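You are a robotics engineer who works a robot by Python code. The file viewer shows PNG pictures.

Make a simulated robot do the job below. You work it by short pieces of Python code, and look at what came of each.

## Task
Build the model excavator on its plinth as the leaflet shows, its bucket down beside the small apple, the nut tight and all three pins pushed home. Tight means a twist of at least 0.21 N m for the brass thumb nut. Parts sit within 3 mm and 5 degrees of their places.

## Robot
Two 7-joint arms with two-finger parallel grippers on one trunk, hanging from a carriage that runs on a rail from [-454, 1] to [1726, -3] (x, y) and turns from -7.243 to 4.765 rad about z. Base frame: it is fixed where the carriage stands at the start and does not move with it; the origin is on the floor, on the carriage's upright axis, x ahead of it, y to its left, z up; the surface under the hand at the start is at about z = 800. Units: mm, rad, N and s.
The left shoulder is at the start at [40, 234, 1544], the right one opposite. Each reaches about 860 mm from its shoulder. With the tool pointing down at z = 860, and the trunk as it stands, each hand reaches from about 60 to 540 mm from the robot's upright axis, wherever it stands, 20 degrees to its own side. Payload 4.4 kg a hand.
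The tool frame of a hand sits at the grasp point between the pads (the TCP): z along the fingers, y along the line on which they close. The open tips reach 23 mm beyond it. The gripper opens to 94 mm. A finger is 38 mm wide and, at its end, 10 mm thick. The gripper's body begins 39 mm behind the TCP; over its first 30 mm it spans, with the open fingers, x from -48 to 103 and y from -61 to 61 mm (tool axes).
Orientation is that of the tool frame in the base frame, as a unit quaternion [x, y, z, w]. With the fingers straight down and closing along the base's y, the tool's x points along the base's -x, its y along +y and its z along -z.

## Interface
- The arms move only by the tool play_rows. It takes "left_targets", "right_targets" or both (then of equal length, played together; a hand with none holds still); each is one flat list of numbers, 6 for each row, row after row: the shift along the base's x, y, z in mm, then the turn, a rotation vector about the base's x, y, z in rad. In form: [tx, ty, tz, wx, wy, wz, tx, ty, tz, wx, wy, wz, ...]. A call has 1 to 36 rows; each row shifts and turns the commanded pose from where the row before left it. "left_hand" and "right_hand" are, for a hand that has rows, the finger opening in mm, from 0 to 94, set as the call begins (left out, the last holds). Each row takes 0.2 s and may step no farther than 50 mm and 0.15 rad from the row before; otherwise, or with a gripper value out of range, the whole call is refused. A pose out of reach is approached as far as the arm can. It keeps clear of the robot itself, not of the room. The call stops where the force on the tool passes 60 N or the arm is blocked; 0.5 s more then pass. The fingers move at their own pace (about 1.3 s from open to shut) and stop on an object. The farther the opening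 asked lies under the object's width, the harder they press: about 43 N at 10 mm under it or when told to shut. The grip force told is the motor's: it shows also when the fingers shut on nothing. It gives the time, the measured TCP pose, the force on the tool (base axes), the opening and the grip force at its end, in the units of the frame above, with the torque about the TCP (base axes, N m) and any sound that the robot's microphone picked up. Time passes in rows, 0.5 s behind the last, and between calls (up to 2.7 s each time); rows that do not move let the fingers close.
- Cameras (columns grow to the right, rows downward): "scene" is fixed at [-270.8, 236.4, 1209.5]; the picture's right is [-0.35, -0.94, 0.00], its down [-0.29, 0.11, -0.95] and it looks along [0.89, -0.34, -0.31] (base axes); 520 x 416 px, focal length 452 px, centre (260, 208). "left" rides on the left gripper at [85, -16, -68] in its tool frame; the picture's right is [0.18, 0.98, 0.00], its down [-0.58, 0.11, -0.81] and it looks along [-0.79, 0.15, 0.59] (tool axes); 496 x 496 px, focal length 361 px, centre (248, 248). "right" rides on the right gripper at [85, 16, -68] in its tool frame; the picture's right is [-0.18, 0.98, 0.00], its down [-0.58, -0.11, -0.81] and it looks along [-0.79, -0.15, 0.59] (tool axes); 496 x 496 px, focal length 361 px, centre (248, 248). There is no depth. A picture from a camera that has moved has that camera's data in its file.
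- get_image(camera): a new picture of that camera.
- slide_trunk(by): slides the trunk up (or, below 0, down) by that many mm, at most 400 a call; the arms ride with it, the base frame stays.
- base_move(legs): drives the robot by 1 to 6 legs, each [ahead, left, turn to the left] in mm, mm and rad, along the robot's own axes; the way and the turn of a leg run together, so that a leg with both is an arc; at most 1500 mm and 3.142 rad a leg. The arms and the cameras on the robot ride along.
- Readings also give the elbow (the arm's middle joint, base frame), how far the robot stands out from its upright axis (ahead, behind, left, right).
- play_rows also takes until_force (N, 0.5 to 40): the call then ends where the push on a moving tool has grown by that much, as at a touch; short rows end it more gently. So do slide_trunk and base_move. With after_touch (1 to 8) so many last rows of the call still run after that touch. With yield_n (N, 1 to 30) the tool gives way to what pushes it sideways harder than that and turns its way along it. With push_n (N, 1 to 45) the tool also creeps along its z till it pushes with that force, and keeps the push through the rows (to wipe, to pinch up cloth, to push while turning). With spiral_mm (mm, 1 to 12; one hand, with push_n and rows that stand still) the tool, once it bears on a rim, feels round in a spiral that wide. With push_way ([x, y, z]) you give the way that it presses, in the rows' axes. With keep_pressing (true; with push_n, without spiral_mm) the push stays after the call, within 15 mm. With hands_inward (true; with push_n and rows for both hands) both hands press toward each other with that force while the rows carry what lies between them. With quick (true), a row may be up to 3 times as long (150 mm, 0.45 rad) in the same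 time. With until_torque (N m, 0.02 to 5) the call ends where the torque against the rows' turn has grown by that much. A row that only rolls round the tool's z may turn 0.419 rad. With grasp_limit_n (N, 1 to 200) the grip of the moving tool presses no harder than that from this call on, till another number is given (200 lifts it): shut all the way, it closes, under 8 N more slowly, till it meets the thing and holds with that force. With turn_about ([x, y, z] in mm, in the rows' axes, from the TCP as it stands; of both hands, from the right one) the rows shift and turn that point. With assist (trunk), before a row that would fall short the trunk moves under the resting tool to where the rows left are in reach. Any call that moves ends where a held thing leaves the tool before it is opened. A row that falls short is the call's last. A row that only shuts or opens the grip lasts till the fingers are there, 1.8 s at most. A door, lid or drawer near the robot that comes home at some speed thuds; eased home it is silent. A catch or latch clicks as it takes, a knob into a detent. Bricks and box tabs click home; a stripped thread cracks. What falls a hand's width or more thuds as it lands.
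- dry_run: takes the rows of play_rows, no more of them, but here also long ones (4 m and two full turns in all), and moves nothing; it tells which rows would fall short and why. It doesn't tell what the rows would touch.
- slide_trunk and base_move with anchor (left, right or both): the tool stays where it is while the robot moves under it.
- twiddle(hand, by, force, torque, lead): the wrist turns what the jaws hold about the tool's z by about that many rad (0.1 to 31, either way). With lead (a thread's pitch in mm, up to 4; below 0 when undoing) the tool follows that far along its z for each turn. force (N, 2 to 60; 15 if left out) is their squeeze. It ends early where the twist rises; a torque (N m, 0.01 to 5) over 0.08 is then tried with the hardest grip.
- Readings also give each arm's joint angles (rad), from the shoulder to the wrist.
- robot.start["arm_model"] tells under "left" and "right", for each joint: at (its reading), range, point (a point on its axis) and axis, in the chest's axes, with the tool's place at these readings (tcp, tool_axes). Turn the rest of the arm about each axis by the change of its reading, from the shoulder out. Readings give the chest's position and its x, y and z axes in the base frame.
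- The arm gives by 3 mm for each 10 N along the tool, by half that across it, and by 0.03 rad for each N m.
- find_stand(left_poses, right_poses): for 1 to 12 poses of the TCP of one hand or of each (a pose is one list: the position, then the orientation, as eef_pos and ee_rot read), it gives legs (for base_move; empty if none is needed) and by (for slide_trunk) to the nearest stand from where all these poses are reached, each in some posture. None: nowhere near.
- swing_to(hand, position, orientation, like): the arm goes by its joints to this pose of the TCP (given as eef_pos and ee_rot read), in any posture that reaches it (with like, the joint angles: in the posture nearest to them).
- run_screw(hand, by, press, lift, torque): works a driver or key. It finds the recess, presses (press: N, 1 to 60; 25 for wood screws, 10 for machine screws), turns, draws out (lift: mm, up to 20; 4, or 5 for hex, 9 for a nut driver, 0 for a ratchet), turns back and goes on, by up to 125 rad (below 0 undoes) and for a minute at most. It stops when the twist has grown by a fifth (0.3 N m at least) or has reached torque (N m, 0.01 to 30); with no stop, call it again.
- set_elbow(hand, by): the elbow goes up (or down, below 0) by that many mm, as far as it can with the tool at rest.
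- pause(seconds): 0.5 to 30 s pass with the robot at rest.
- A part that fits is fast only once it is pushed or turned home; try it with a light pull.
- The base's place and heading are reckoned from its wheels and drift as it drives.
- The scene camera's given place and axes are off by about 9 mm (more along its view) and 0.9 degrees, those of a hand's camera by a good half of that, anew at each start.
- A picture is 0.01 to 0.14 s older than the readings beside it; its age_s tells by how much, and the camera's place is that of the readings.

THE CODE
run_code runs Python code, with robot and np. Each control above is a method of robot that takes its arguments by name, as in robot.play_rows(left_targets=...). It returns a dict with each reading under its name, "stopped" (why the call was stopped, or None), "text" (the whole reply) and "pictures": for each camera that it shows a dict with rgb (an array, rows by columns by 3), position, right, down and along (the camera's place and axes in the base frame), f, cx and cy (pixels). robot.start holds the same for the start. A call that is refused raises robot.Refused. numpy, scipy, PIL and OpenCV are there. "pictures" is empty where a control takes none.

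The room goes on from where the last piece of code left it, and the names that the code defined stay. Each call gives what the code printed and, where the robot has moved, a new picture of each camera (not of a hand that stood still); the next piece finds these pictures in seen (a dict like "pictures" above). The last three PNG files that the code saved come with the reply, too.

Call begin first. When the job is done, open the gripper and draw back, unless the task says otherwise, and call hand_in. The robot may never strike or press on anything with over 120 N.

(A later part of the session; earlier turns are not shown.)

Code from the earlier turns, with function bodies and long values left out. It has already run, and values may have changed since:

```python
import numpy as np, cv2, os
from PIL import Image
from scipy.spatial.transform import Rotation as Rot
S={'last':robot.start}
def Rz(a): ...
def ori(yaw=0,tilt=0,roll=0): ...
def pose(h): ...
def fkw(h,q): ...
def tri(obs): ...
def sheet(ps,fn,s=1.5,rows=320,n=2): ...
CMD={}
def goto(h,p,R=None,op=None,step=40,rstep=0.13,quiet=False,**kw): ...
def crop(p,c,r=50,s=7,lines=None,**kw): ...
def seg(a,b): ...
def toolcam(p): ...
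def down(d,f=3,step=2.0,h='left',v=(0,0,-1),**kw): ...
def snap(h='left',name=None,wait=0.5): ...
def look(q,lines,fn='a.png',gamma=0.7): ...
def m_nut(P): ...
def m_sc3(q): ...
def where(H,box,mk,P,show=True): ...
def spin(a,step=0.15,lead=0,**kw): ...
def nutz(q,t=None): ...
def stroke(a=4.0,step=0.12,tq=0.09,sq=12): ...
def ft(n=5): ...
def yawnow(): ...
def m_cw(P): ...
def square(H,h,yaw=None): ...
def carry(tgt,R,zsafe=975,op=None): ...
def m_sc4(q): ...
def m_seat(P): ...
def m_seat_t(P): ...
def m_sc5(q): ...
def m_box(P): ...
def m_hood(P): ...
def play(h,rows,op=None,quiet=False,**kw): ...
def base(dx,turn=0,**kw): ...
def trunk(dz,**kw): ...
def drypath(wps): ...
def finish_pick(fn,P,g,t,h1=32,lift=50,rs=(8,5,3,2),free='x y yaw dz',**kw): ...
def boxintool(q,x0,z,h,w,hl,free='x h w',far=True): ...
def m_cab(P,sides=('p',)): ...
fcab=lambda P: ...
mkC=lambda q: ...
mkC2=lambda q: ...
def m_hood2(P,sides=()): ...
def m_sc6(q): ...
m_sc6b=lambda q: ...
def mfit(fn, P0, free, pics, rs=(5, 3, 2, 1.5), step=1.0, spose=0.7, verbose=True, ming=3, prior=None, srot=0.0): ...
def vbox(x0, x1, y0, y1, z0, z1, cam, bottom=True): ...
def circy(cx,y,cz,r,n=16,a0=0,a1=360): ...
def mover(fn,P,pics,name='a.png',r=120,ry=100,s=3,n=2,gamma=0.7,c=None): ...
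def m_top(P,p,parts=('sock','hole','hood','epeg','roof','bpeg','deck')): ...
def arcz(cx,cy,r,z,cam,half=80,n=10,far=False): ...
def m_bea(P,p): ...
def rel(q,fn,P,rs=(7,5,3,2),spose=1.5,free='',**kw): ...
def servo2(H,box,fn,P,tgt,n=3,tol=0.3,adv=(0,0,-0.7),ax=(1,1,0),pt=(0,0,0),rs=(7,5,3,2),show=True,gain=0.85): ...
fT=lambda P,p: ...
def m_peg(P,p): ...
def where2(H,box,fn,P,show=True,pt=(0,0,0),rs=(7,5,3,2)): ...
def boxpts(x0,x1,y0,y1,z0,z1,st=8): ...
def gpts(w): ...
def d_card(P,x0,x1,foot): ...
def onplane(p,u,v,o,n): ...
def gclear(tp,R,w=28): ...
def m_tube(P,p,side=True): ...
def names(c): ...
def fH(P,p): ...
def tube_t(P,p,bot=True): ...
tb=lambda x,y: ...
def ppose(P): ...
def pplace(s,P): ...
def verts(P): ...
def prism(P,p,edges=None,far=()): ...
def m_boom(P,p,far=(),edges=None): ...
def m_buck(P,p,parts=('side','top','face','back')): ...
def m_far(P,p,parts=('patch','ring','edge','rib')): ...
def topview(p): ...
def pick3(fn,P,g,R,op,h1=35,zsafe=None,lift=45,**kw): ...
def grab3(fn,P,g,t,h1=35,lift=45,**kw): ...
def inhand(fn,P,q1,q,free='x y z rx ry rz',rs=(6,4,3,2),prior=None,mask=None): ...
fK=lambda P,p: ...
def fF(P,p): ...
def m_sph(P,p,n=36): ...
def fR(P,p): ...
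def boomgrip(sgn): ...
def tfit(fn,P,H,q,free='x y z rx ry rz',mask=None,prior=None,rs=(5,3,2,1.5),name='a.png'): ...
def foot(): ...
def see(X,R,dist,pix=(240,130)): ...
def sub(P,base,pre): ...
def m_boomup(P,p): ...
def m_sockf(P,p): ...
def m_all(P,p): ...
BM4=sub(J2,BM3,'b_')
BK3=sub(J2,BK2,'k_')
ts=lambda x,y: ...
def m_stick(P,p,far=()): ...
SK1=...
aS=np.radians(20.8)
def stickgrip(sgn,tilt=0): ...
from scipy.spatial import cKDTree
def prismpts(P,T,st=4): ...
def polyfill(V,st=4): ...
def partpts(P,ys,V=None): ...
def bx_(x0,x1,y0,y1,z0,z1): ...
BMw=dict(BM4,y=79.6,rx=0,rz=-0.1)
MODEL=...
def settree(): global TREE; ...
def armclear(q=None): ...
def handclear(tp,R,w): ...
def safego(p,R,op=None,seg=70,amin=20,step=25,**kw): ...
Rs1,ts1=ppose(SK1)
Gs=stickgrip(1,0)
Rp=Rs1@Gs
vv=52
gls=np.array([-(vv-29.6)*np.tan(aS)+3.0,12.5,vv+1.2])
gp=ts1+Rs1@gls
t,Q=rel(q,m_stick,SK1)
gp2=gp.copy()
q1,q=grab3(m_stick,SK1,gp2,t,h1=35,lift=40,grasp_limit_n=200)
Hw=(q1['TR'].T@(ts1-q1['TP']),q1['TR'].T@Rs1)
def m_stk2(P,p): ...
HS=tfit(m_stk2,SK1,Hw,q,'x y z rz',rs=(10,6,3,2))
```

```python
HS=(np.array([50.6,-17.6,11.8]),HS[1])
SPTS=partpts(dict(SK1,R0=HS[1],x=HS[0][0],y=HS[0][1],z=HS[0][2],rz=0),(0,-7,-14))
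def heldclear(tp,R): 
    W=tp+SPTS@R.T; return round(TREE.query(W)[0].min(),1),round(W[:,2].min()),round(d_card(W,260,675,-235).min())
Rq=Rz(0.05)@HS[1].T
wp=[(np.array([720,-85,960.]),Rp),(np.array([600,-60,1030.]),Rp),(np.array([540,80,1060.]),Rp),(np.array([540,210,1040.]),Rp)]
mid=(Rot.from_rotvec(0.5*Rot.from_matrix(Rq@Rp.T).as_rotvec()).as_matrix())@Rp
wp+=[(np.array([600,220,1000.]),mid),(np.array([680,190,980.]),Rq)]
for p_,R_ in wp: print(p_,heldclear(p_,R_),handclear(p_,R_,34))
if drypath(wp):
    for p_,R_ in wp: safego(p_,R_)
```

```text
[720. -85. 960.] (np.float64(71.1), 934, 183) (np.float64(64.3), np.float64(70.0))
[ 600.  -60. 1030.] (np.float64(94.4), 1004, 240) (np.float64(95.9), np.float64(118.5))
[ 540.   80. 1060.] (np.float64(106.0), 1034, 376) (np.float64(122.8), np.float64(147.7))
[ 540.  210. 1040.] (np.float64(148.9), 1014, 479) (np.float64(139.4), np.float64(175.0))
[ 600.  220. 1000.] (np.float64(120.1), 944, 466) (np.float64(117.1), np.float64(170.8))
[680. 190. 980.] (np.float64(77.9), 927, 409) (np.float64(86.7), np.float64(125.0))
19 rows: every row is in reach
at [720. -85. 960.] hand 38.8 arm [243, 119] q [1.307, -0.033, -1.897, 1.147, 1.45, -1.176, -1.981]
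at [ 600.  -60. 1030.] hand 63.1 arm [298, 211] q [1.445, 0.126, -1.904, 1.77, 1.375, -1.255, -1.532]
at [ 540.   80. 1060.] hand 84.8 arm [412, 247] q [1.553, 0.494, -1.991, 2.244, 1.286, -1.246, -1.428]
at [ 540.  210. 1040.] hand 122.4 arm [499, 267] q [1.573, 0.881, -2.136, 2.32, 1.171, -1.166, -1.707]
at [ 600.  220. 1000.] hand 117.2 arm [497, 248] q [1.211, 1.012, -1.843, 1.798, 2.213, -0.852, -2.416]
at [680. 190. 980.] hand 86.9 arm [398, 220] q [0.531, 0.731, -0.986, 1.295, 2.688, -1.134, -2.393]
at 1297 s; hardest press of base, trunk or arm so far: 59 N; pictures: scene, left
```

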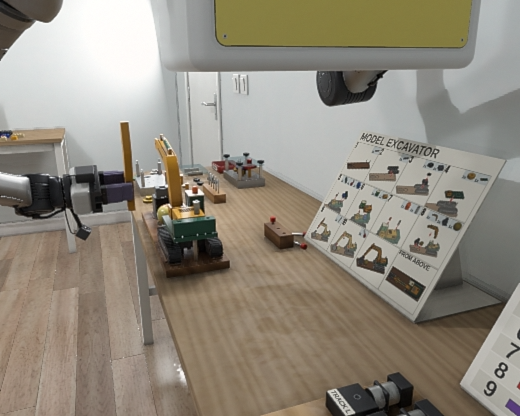

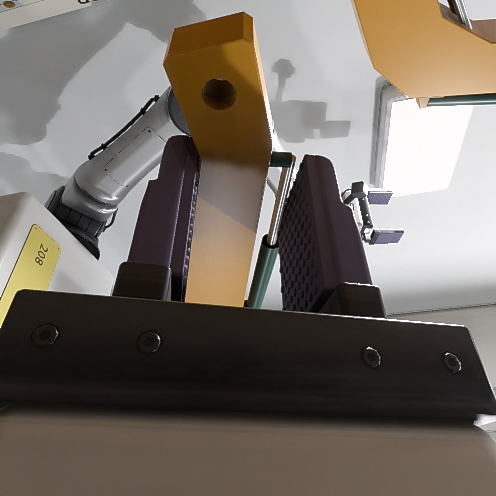

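```python
q=snap(); H_=tfit(m_stk2,SK1,HS,q,'x y rz',rs=(4,3,2),name='b.png')
base(290)
sfin=np.array([BK3['x']+0.1,BK3['y']+0.2+7.05,BK3['z']+BK3['hz']-SK1['h1v']]); tq=sfin-Rq@HS[0]; print(sfin,tq)
wp=[(tq+[50,70,50],Rq),(tq+[45,0,32],Rq),(tq+[0,0,27],Rq),(tq,Rq),(tq+[0,40,0],Rq)]
for p_,R_ in wp: print(p_.round(0),heldclear(p_,R_),handclear(p_,R_,34))
drypath(wp)
```

```text
x=50.50(0.02) y=-17.48(0.02) rz=0.11(0.03) | n [241] rms 0.49 off [[-0.0, 0.0, 0.0]]
left p [969.  188.4 980.1] yaw -89.3 z [ 0.008 -1.     0.01 ] F [-0.1, 0.9, 0.6] T [0.01, -0.01, 0.01] w 33.3 gf 42.8 | stop: None 
left q [0.531, 0.731, -0.988, 1.297, 2.688, -1.134, -2.395] elbow [694.0, 463.2, 1116.4] out [697.0, 94.0, 545.0, 320.0] base [482.3, -3.3, -0.007] chest [486.1, -1.1, 1362.6]
['hardest press of base, trunk or arm so far: 59 N']
[957.602  74.202 881.043] [954.07   86.087 934.481]
[1004.  156.  984.] (np.float64(57.8), 931, 499) (np.float64(70.7), np.float64(95.9))
[999.  86. 966.] (np.float64(16.2), 913, 445) (np.float64(34.6), np.float64(31.7))
[954.  86. 961.] (np.float64(2.9), 908, 412) (np.float64(30.7), np.float64(27.3))
[954.  86. 934.] (np.float64(1.3), 881, 402) (np.float64(5.8), np.float64(13.8))
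[954. 126. 934.] (np.float64(9.6), 881, 428) (np.float64(19.0), np.float64(53.8))
6 rows: every row is in reach
at 1300 s; hardest press of base, trunk or arm so far: 59 N; pictures: scene, right, left, b.png
```

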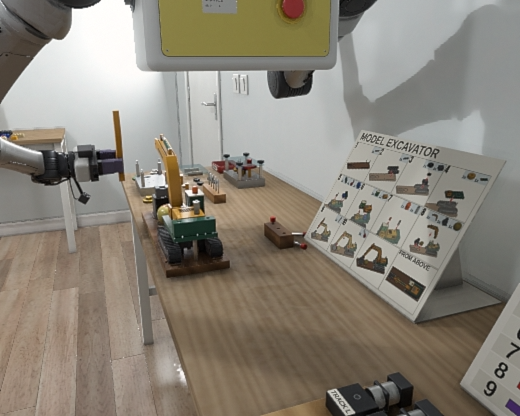

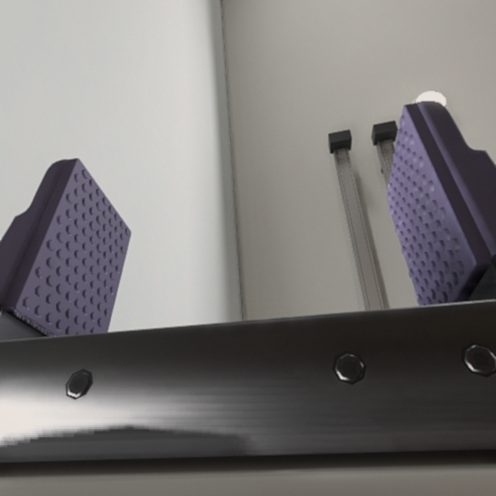

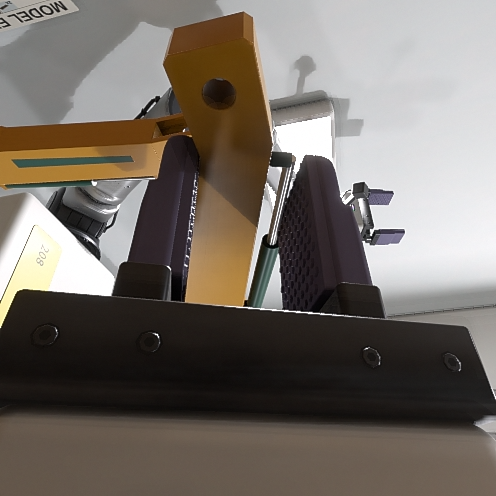

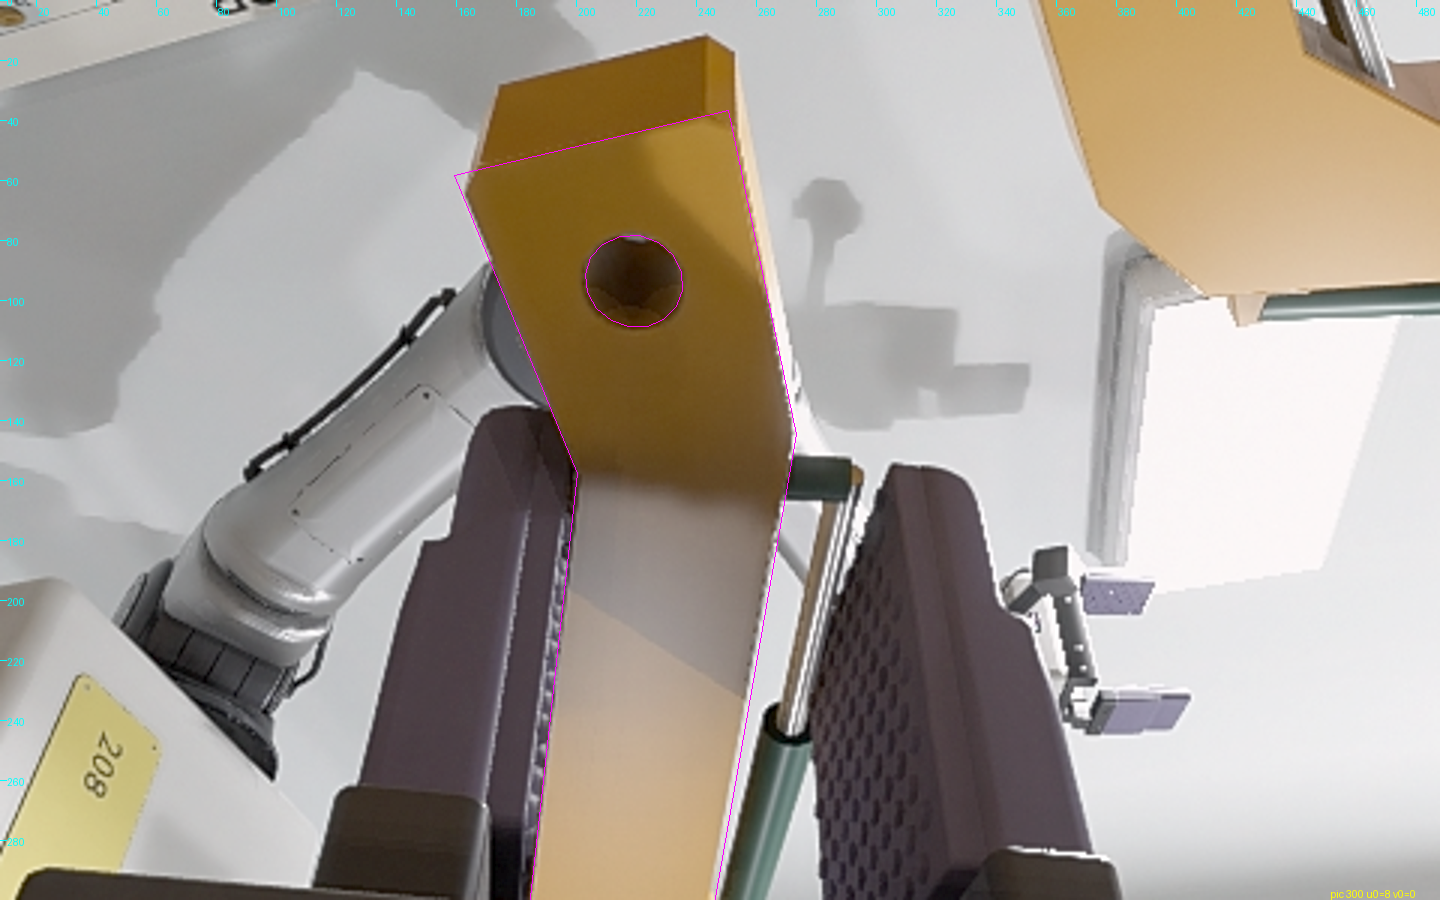

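```python
safego(tq+[55,75,48],Rq); f1=snap()
safego(tq+[48,35,75],Rq); f2=snap()
safego(tq+[45,0,80],Rq,step=10); f3=snap()
sheet([f1,f2,f3],'a.png')
```

```text
at [1009.  161.  982.] hand 76.5 arm [281, 207] q [0.569, 0.593, -0.892, 1.157, 2.548, -1.189, -2.304]
at [1002.  121. 1009.] hand 40.9 arm [278, 168] q [0.543, 0.588, -0.859, 1.321, 2.475, -1.07, -2.192]
at [ 999.   86. 1014.] hand 30.2 arm [263, 132] q [0.548, 0.536, -0.871, 1.351, 2.429, -1.005, -2.155]
at 1305 s; hardest press of base, trunk or arm so far: 59 N; pictures: scene, left, a.png
```

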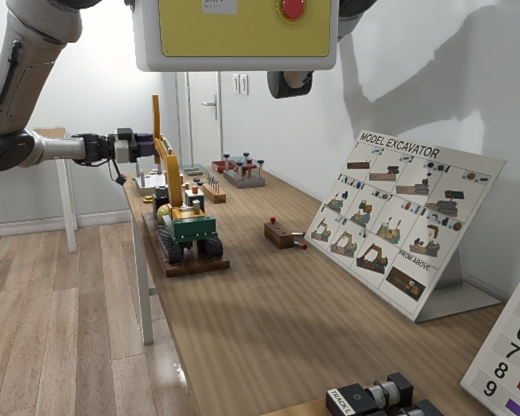

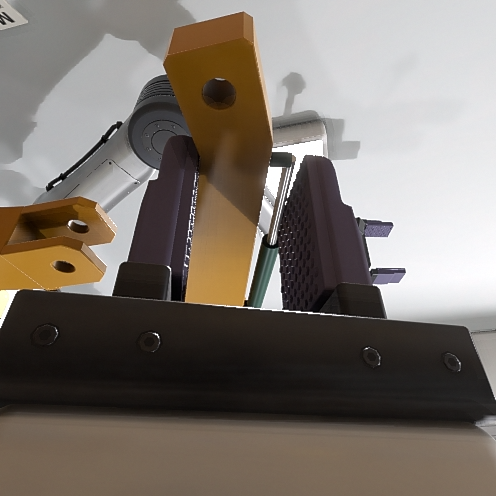

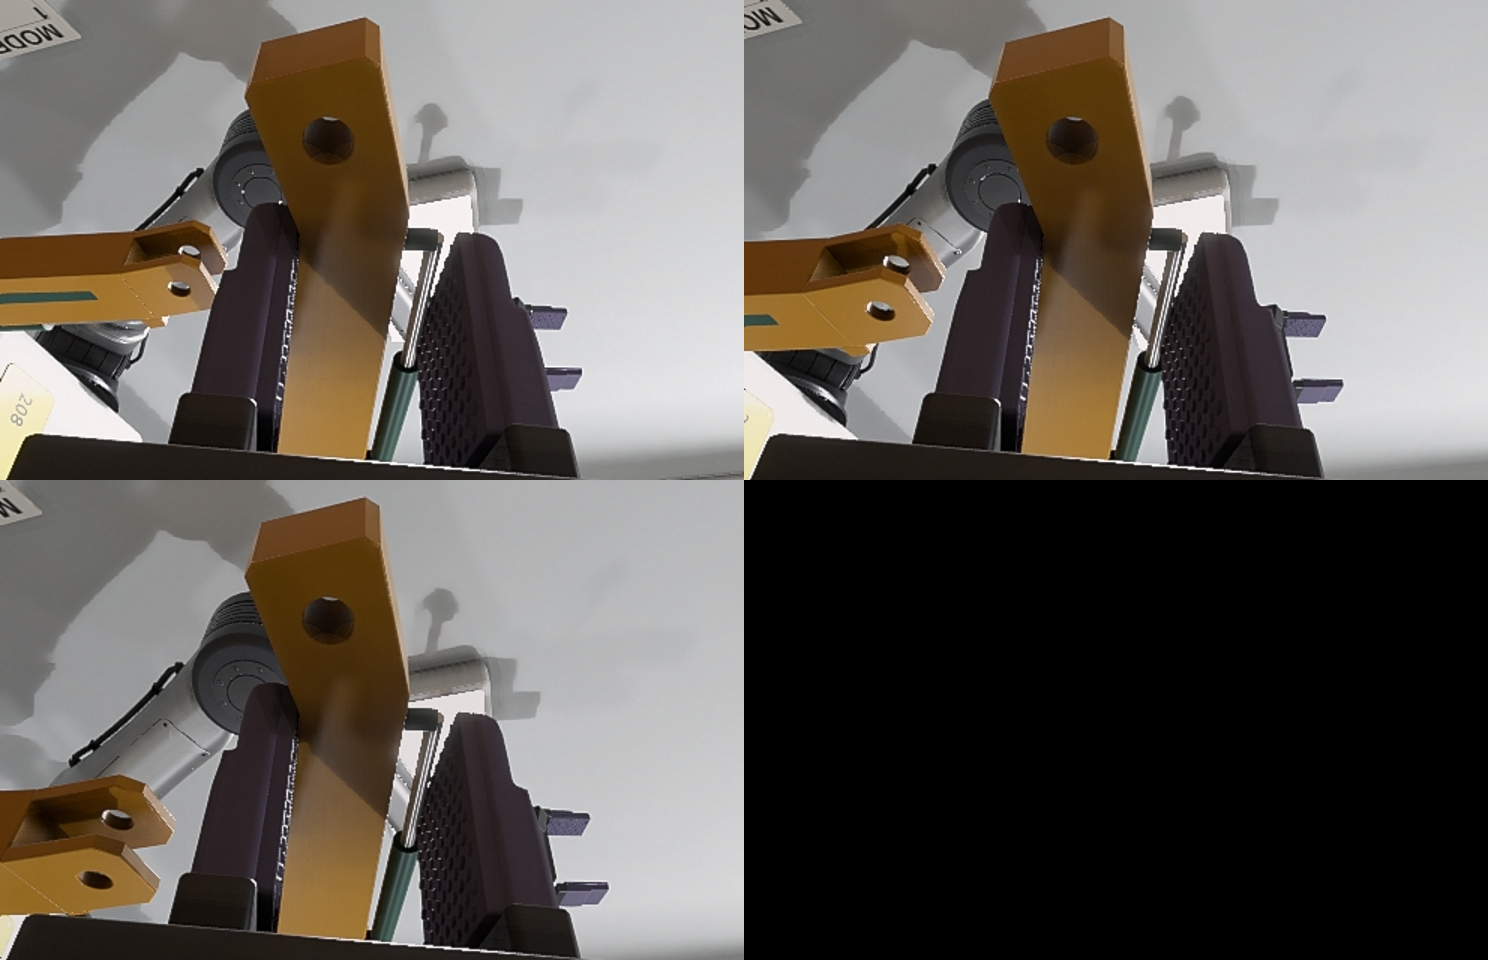

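```python
def m_fork(P,p,full=True):
    V=verts(P); T=P['T']; tp=P['tp']; s=[]
    def e(i,y): a,b=V[i],V[(i+1)%len(V)]; return seg((a[0],y,a[1]),(b[0],y,b[1]))
    for i in (4,5,6,7,8,9): s+=e(i,0)
    for i in (4,5,6): s+=e(i,-T)
    for i in (5,6): s+=e(i,-tp)+e(i,-T+tp)
    s+=circy(P['h2u'],0,P['h2v'],P['hr'])+circy(P['h2u'],-T+tp,P['h2v'],P['hr'])
    St=[(P['s%su'%k],0,P['s%sv'%k]) for k in 'abcd']
    for i in range(3): s+=seg(St[i],St[(i+1)%4])
    return pplace(s,P)
FK0=dict(BM4,y=79.4,rx=0,rz=0,tp=4.0,T=24)
FP=[f1,f2,f3]
Fa=mfit(m_fork,FK0,'x y z',FP,rs=(9,6,4),spose=0.01,step=0.7)
Fb=mfit(m_fork,Fa,'x y z T tp',FP,rs=(4,3,2,1.5),spose=0.7,step=0.7)
mover(m_fork,Fb,FP,r=80,ry=65,s=4.6,c=pplace([175,-10,140],Fb),gamma=0.6)
for f_,o_ in zip(FP,Fb['_off']):
    R_=f_['TR']@HS[1]; t_=f_['TP']-o_+f_['TR']@HS[0]
    print('stick mid-plane y at foot, v=120:',(t_+R_@[0,-7.05,0])[1].round(2),(t_+R_@[-38,-7.05,120])[1].round(2),'fork mid y',pplace([190,-Fb['T']/2,143],Fb).round(2),'rot',np.degrees(Rot.from_matrix(R_).as_rotvec()).round(2))
```

```text
x=735.12(0.05) y=79.31(0.06) z=883.69(0.05) | n [530, 416, 328] rms 0.69 off [[-0.0, 0.1, 0.1], [-0.0, 0.0, -0.0], [0.0, -0.1, -0.0]]
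x=731.96(0.42) y=75.69(0.43) z=887.54(0.43) T=26.24(0.05) tp=4.65(0.03) | n [551, 411, 322] rms 0.28 off [[-0.4, -0.9, 0.7], [0.1, 0.1, -0.3], [0.3, 0.9, -0.3]]
stick mid-plane y at foot, v=120: 145.43 145.2 fork mid y [ 921.87   62.57 1030.67] rot [ 0.13  0.11 -0.07]
stick mid-plane y at foot, v=120: 104.89 104.6 fork mid y [ 921.87   62.57 1030.67] rot [ 0.16  0.17 -0.06]
stick mid-plane y at foot, v=120: 67.36 67.13 fork mid y [ 921.87   62.57 1030.67] rot [ 0.13  0.12 -0.07]
at 1305 s; hardest press of base, trunk or arm so far: 59 N; pictures: a.png
```

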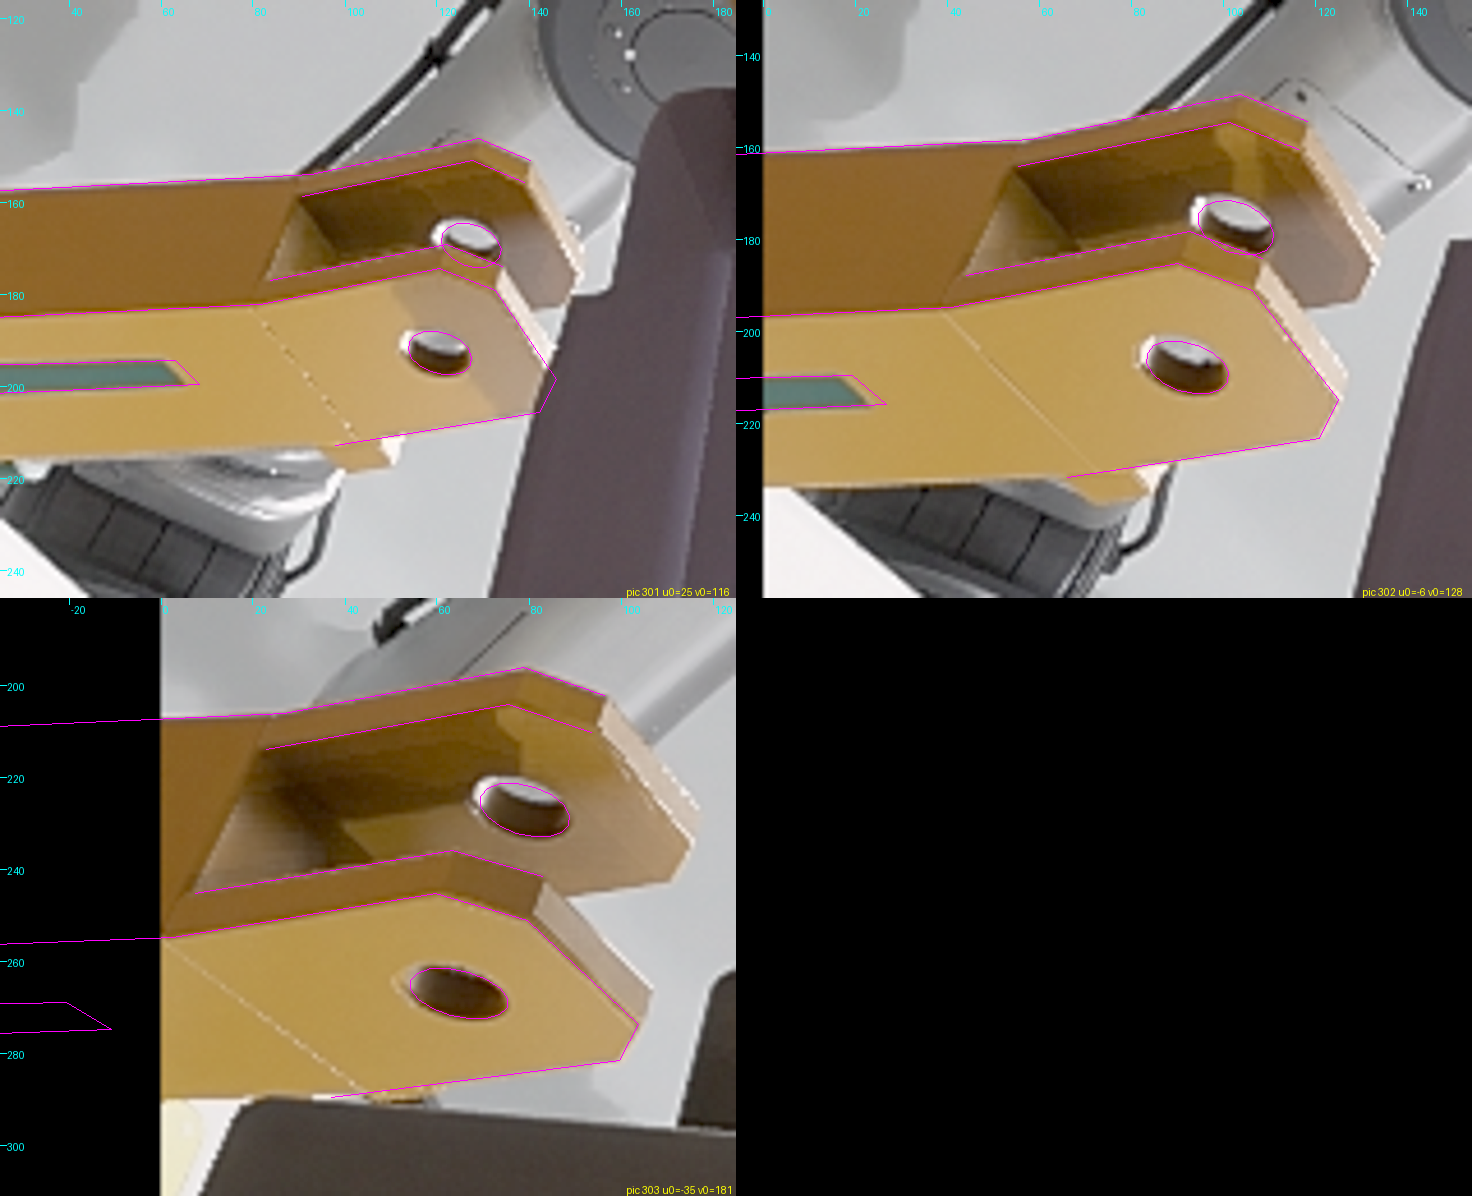

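```python
def m_fork(P,p):
    V=verts(P); T=P['T']; tp=P['tp']; s=[]
    def e(i,y): a,b=V[i],V[(i+1)%len(V)]; return seg((a[0],y,a[1]),(b[0],y,b[1]))
    for i in (4,5,6,7,8,9): s+=e(i,0)
    for i in (4,5,6): s+=e(i,-T)
    for i in (5,6): s+=e(i,-tp)+e(i,-T+tp)
    for i in (7,8): s+=e(i,-T+tp)
    s+=e(7,-tp)+e(7,-T)+circy(P['h2u'],0,P['h2v'],P['hr'])+circy(P['h2u'],-T+tp,P['h2v'],P['hr'])
    return pplace(s,P)
dv=np.array([735.3,79.6,882.4])-[Fb['x'],Fb['y'],Fb['z']]
frF='T tp h2u h2v hr '+' '.join('u%d v%d'%(i,i) for i in (6,7,8,9))+' v5 v4 v10'
Fc=mfit(m_fork,Fb,'x y z '+frF.replace('h2u h2v ',''),FP,rs=(3,2,1.5),spose=0.7,step=0.7)
for zz in (882.4,):
    Fd=Fc
    for z_ in np.linspace(Fc['z'],zz,5)[1:]:
        d_=z_-Fd['z']; Fd=mfit(m_fork,dict(Fd,z=z_,y=Fd['y']-0.9*d_,x=Fd['x']-0.7*d_),'x y '+frF.replace('h2u h2v ',''),FP,rs=(3,2,1.5),spose=0.7,step=0.7,verbose=z_==zz)
mover(m_fork,Fd,FP,r=80,ry=65,s=4.6,c=pplace([175,-10,140],Fd),gamma=0.6)
print('hole',pplace([Fd['h2u'],0,Fd['h2v']],Fd),'mid y',Fd['y']-Fd['T']/2,'gap',Fd['T']-2*Fd['tp'])
print(tri([(f1,119.3,192.7),(f2,91,207.3),(f3,63.5,266.5)]))
```

```text
x=734.76(1.02) y=79.37(1.16) z=883.54(1.12) T=25.42(0.24) tp=4.43(0.05) hr=4.43(0.05) u6=193.73(0.13) v6=130.23(0.13) u7=199.16(0.14) v7=135.38(0.13) u8=199.25(0.13) v8=151.50(0.13) u9=194.16(0.14) v9=156.50(0.15) v5=130.61(0.12) v4=114.57(0.13) v10=156.78(0.15) | n [495, 465, 410] rms 0.27 off [[-0.5, 0.3, 0.0], [0.0, -0.1, -0.0], [0.4, -0.2, -0.0]]
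x=735.69(0.53) y=80.43(0.56) T=25.24(0.09) tp=4.44(0.03) hr=4.38(0.03) u6=193.64(0.11) v6=130.36(0.06) u7=198.81(0.07) v7=135.29(0.11) u8=199.17(0.07) v8=151.42(0.11) u9=194.12(0.12) v9=156.38(0.09) v5=130.74(0.06) v4=114.69(0.12) v10=156.65(0.11) | n [488, 458, 399] rms 0.27 off [[-0.4, 0.6, -0.0], [-0.0, -0.1, 0.2], [0.4, -0.5, 0.1]]
hole [ 921.915   80.433 1025.611] mid y 67.81243172195522 gap 16.361953405146355
(array([ 918.753,   76.947, 1029.038]), [0.3, 0.6, 0.4])
at 1305 s; hardest press of base, trunk or arm so far: 59 N; pictures: a.png
```

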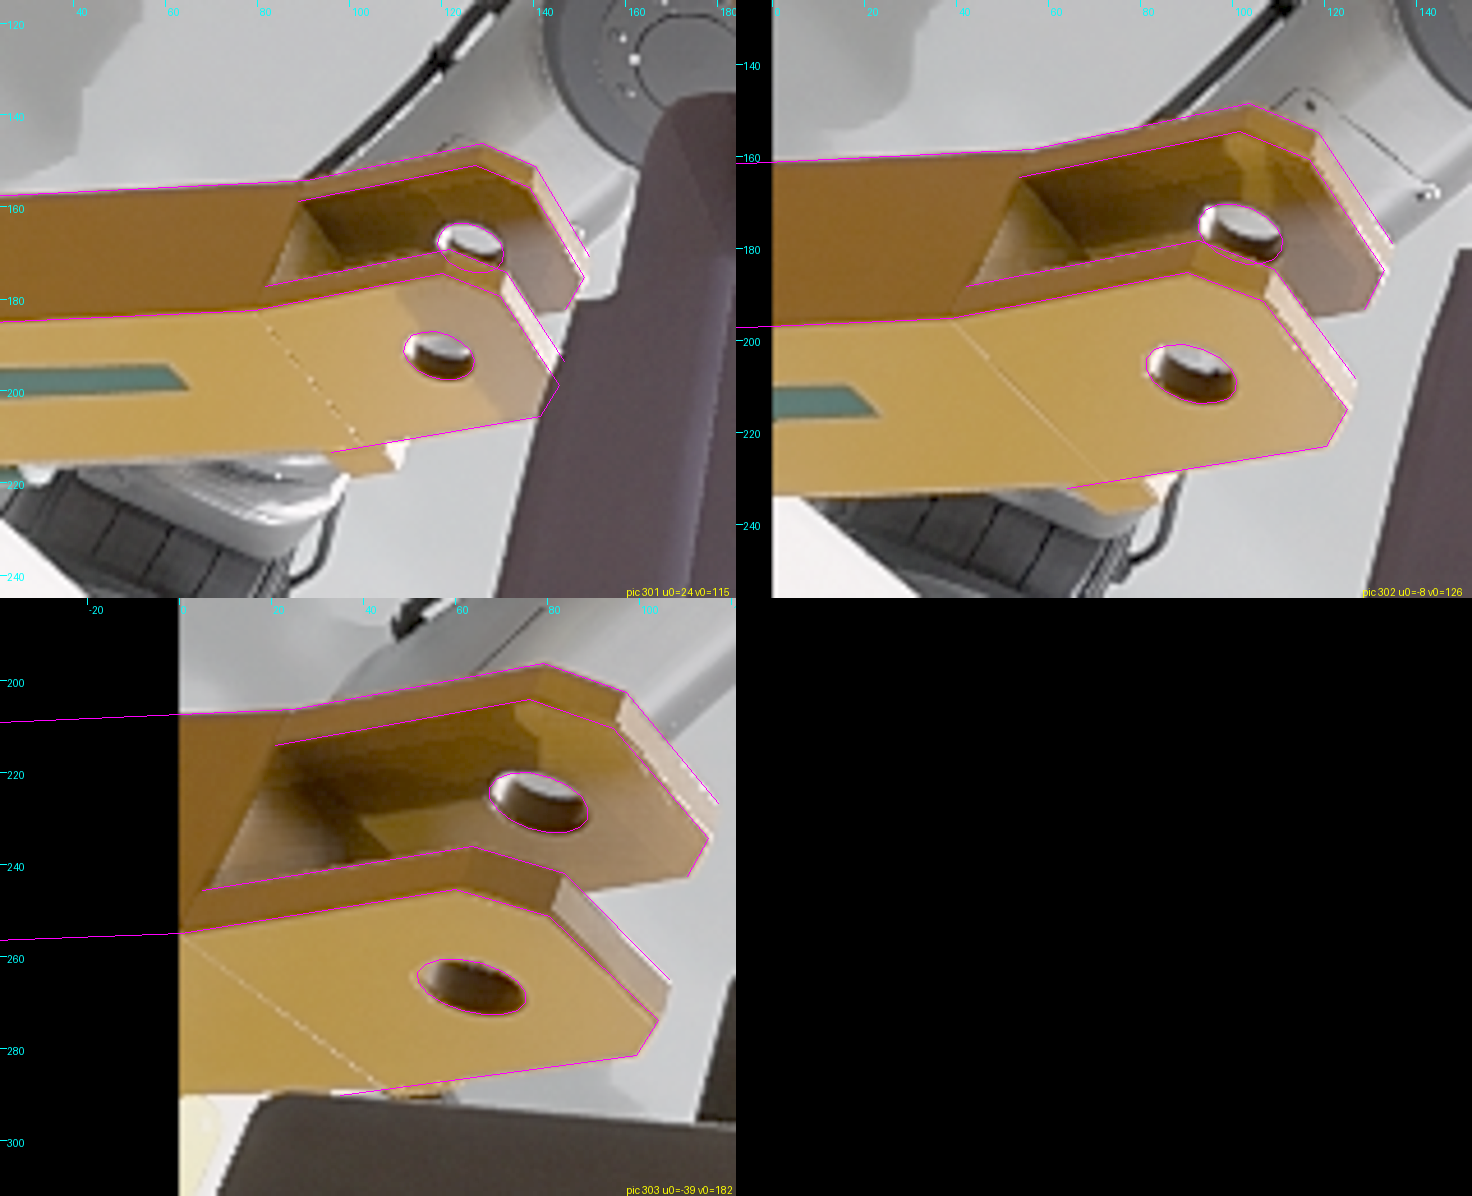

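```python
import inspect
print(pose('left'))
print(CMD['left'])
print(tq, sfin)
```

```text
(array([ 998.6,   87.4, 1012. ]), array([[ 0.387,  0.922,  0.001],
       [ 0.001,  0.001, -1.   ],
       [-0.922,  0.387, -0.001]]))
(array([ 999.07 ,   86.087, 1014.481]), array([[ 0.389,  0.921,  0.003],
       [-0.   ,  0.004, -1.   ],
       [-0.921,  0.389,  0.002]]))
[954.07   86.087 934.481] [957.602  74.202 881.043]
at 1305 s; hardest press of base, trunk or arm so far: 59 N; pictures: none, as the robot has not moved
```

```python
print(S['last']['left_mean force'] if 'left_mean force' in S['last'] else None)
r=goto('left',tq+[45,0,32],Rq,step=12)
q=snap()
print(heldclear(tq+[45,0,32],Rq), armclear())
im=robot.get_image('scene')['pictures']['scene']
Image.fromarray(q['rgb']).resize((992,992),Image.LANCZOS).save('a.png')
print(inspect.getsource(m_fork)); print(Fd); print(Fc); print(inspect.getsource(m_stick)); print(SK1); print(HS); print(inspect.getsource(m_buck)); print(BK3); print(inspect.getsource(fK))
```

```text
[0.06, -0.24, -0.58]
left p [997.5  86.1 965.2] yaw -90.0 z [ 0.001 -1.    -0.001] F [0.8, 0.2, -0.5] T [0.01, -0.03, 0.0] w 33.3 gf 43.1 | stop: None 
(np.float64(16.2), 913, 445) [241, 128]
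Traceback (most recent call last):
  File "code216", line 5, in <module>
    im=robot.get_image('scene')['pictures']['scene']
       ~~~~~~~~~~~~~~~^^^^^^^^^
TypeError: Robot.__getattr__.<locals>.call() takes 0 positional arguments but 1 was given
at 1307 s; hardest press of base, trunk or arm so far: 59 N; pictures: scene, left
```

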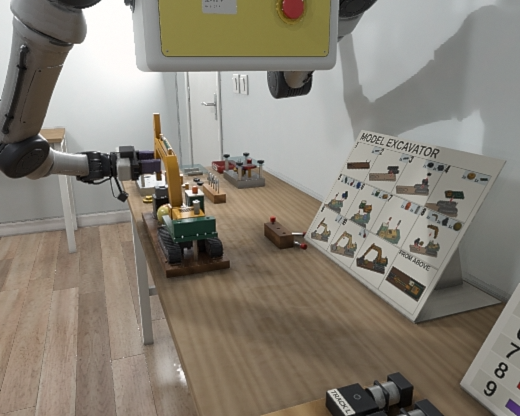

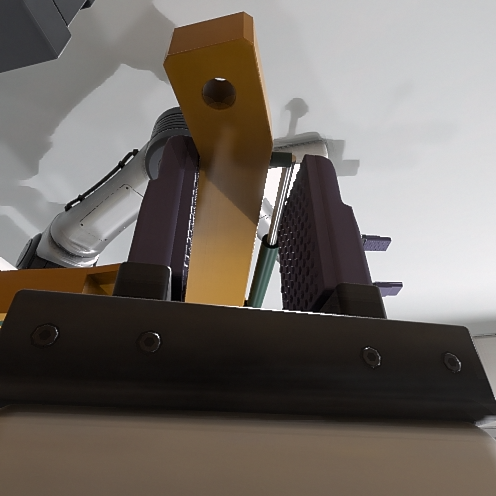

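```python
print(pose('left')[0]-CMD['left'][0])
r=down(12,2.0,step=2.0,v=(-1,0,0))
print(r['stopped'])
if not r['stopped']:
    r=down(20,2.0,step=0.7,v=(-1,0,0)); print(r['stopped'])
q=snap(); print(CMD['left'][0]-tq, S['last']['left_mean force'], S['last']['left_torque'])
Image.fromarray(q['rgb']).resize((992,992),Image.LANCZOS).save('a.png')
```

```text
[-1.67  -0.087 -1.481]
left p [986.3  86.1 966.5] yaw -89.9 z [ 0.002 -1.    -0.002] F [-0.8, -0.4, -0.8] T [0.0, -0.01, 0.02] w 33.3 gf 43.3 | stop: None 
None
left p [965.4  86.4 965.8] yaw -89.9 z [ 0.002 -1.    -0.002] F [0.0, -0.3, -1.3] T [0.01, -0.04, -0.02] w 33.3 gf 43.1 | stop: None 
None
[13.  0. 32.] [0.12, 0.49, -0.34] [0.01, -0.02, -0.02]
at 1315 s; hardest press of base, trunk or arm so far: 59 N; pictures: scene, left, a.png
```

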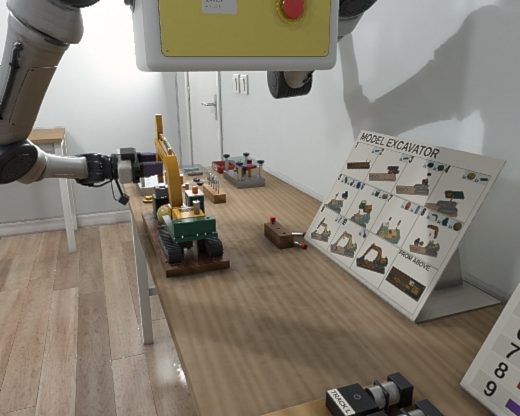

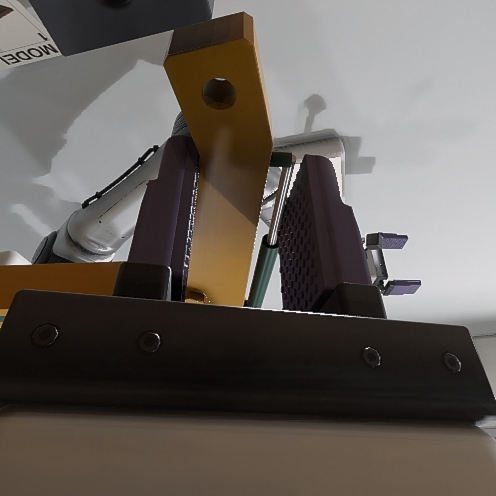

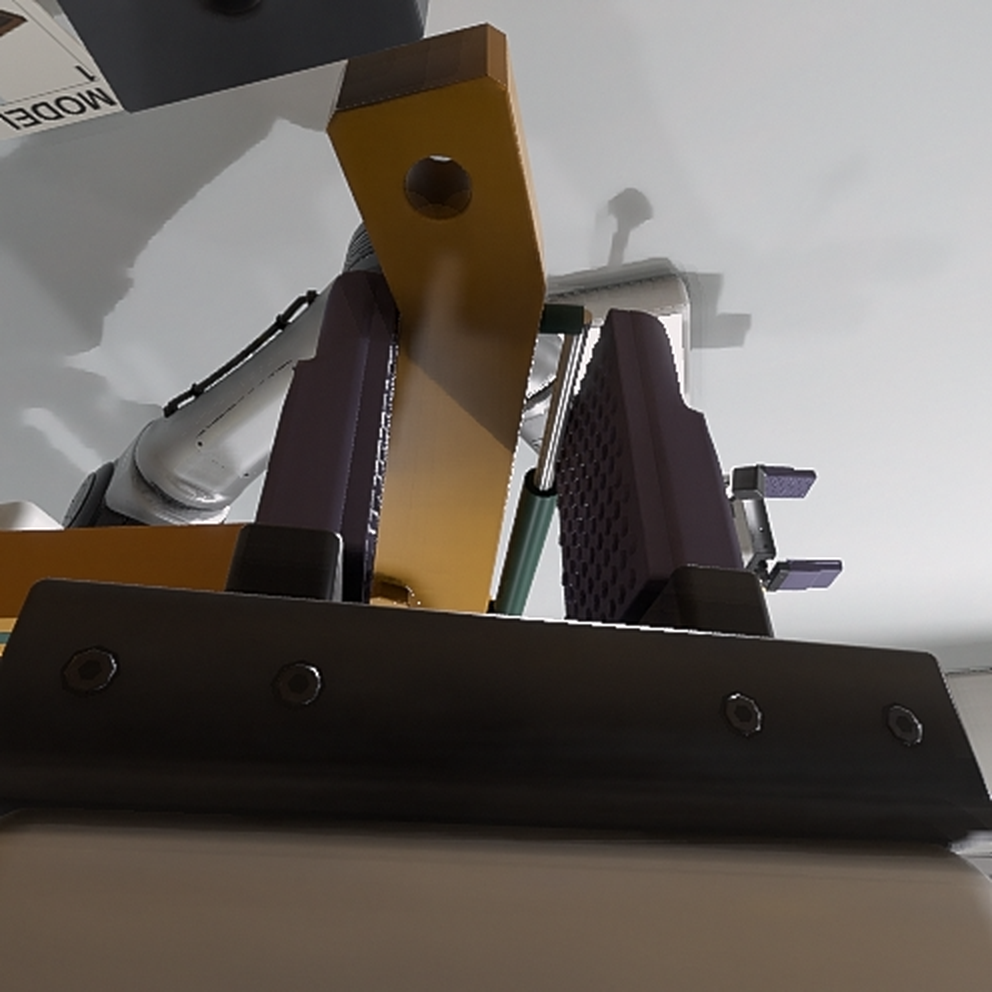

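```python
d=tq+[0,0,27]-CMD['left'][0]; L=np.linalg.norm(d)
r=down(L,2.0,step=0.8,v=d/L); print(r['stopped'])
q=snap(); print(CMD['left'][0]-tq, S['last']['left_mean force'], S['last']['left_torque'])
Image.fromarray(crop(q,(248,150),240,3,lines=list(fK(BK3,q)),ry=150,tick=20,gamma=0.6)).save('a.png')
```

```text
left p [954.2  87.3 959.8] yaw -89.9 z [ 0.002 -1.    -0.002] F [1.2, 0.0, 0.0] T [0.03, 0.09, -0.01] w 33.3 gf 43.0 | stop: None 
None
[-0.  0. 27.] [0.8, 0.17, 0.05] [0.01, 0.09, 0.04]
at 1319 s; hardest press of base, trunk or arm so far: 59 N; pictures: scene, left, a.png
```

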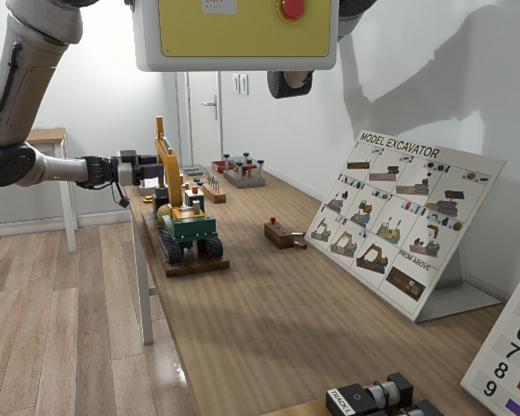

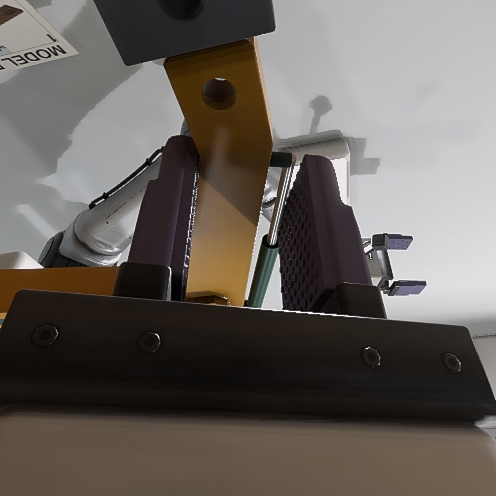

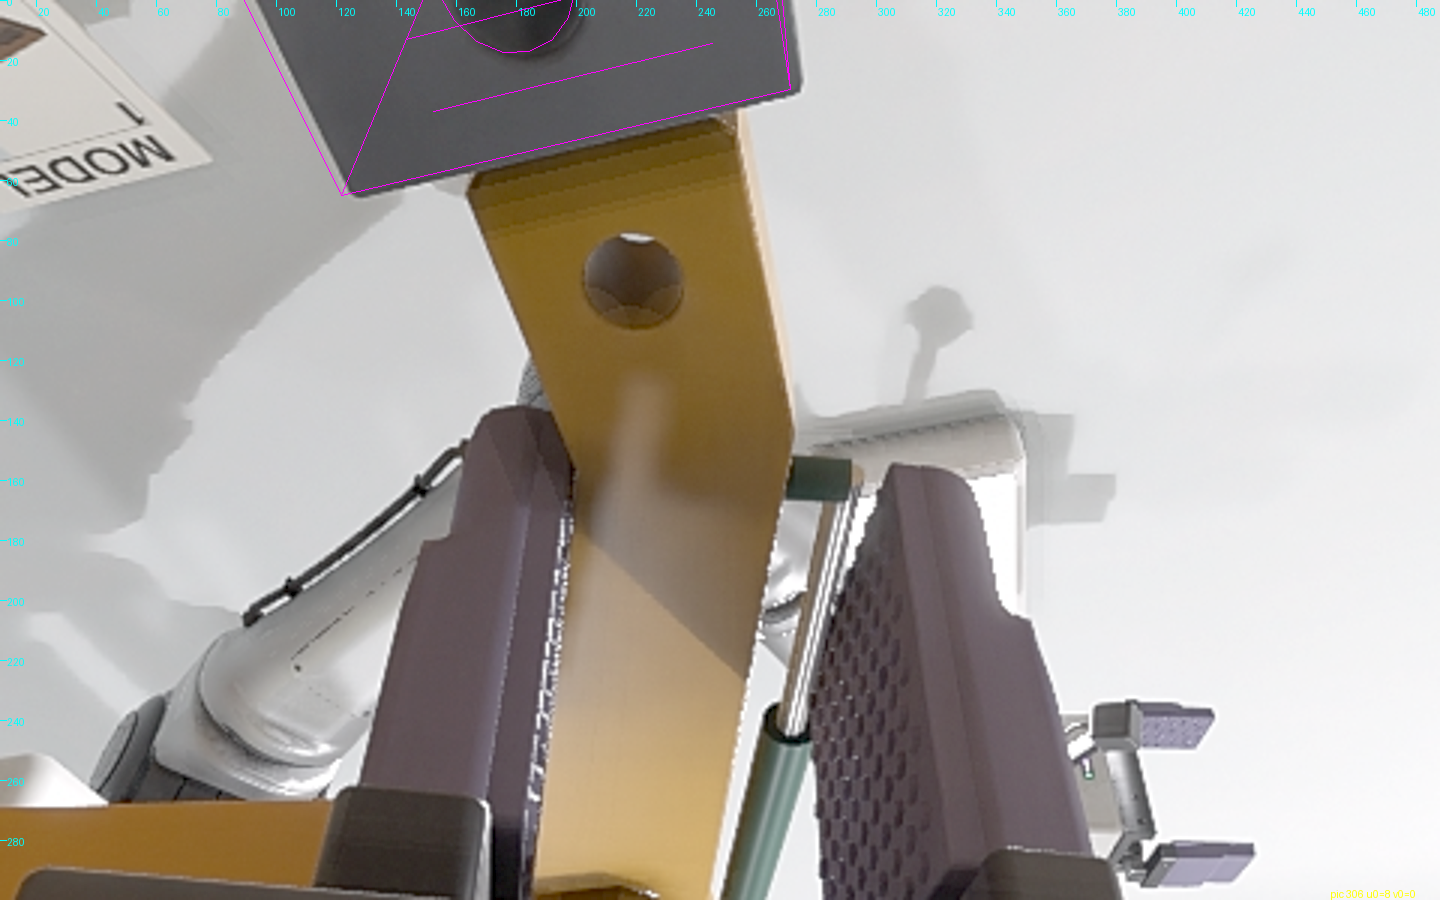

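```python
def fKf(P,p):
    sx,sy,sz=P['sx'],P['sy'],P['sz']; zt=55.5
    s=circy(P['hx'],sy,P['hz'],P['hr'])+seg((-sx,sy,zt),(-sx,sy,sz))+seg((sx,sy,zt),(sx,sy,sz))+seg((-sx,sy,sz),(sx,sy,sz))
    return pplace(s,P)
def stickwhere(show=True):
    q=snap()
    t,Q=rel(q,fKf,BK3,(7,5,3,2),spose=2.0)
    o=t+q['TR']@HS[0]
    print('stick origin rel bucket',o.round(2),'err',(sfin-o).round(2),'off',Q['_off'][0].round(2),'F',S['last']['left_mean force'],'T',S['last']['left_torque'])
    tc=toolcam(q)
    Q2=dict(SK1,R0=q['TR']@HS[1],x=0,y=0,z=0,rz=0); Q2['x'],Q2['y'],Q2['z']=q['TP']+q['TR']@HS[0]
    if show: look(q,list(np.array(fKf(Q,q))+Q['_off'][0])+list(m_stick(Q2,q)),gamma=0.6)
    return q,o
q,o=stickwhere()
```

```text
stick origin rel bucket [956.74  74.5  906.49] err [  0.87  -0.29 -25.45] off [0.83 0.41 0.35] F [0.72, 0.49, -0.36] T [-0.02, 0.07, 0.05]
at 1320 s; hardest press of base, trunk or arm so far: 59 N; pictures: scene, a.png
```

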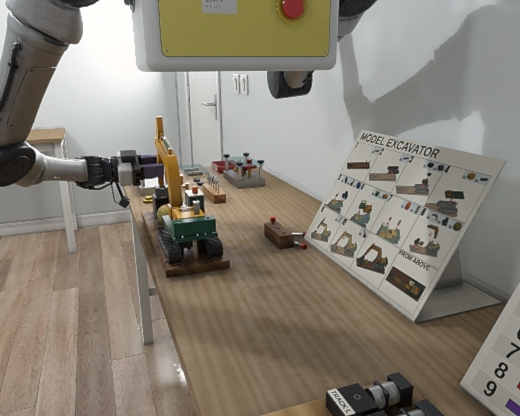

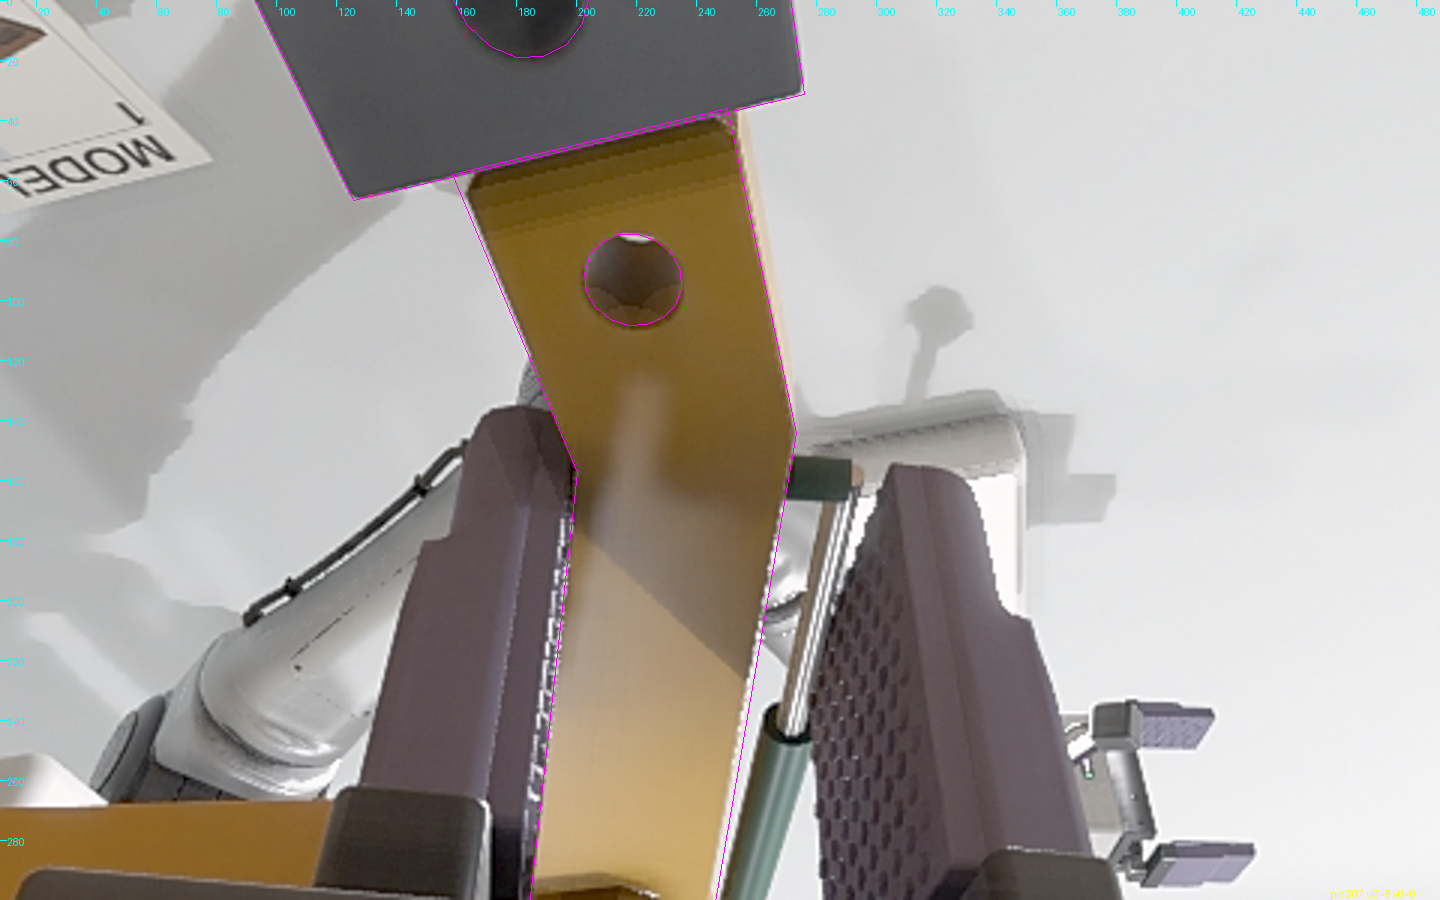

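```python
play('left',[[0.8,-0.3,-1.5,0,0,0]],quiet=True)
q,o=stickwhere()
```

```text
stick origin rel bucket [956.99  74.42 904.48] err [  0.62  -0.22 -23.44] off [0.31 0.9  1.17] F [0.93, 0.13, -0.19] T [0.02, 0.02, -0.02]
at 1321 s; hardest press of base, trunk or arm so far: 59 N; pictures: scene, a.png
```

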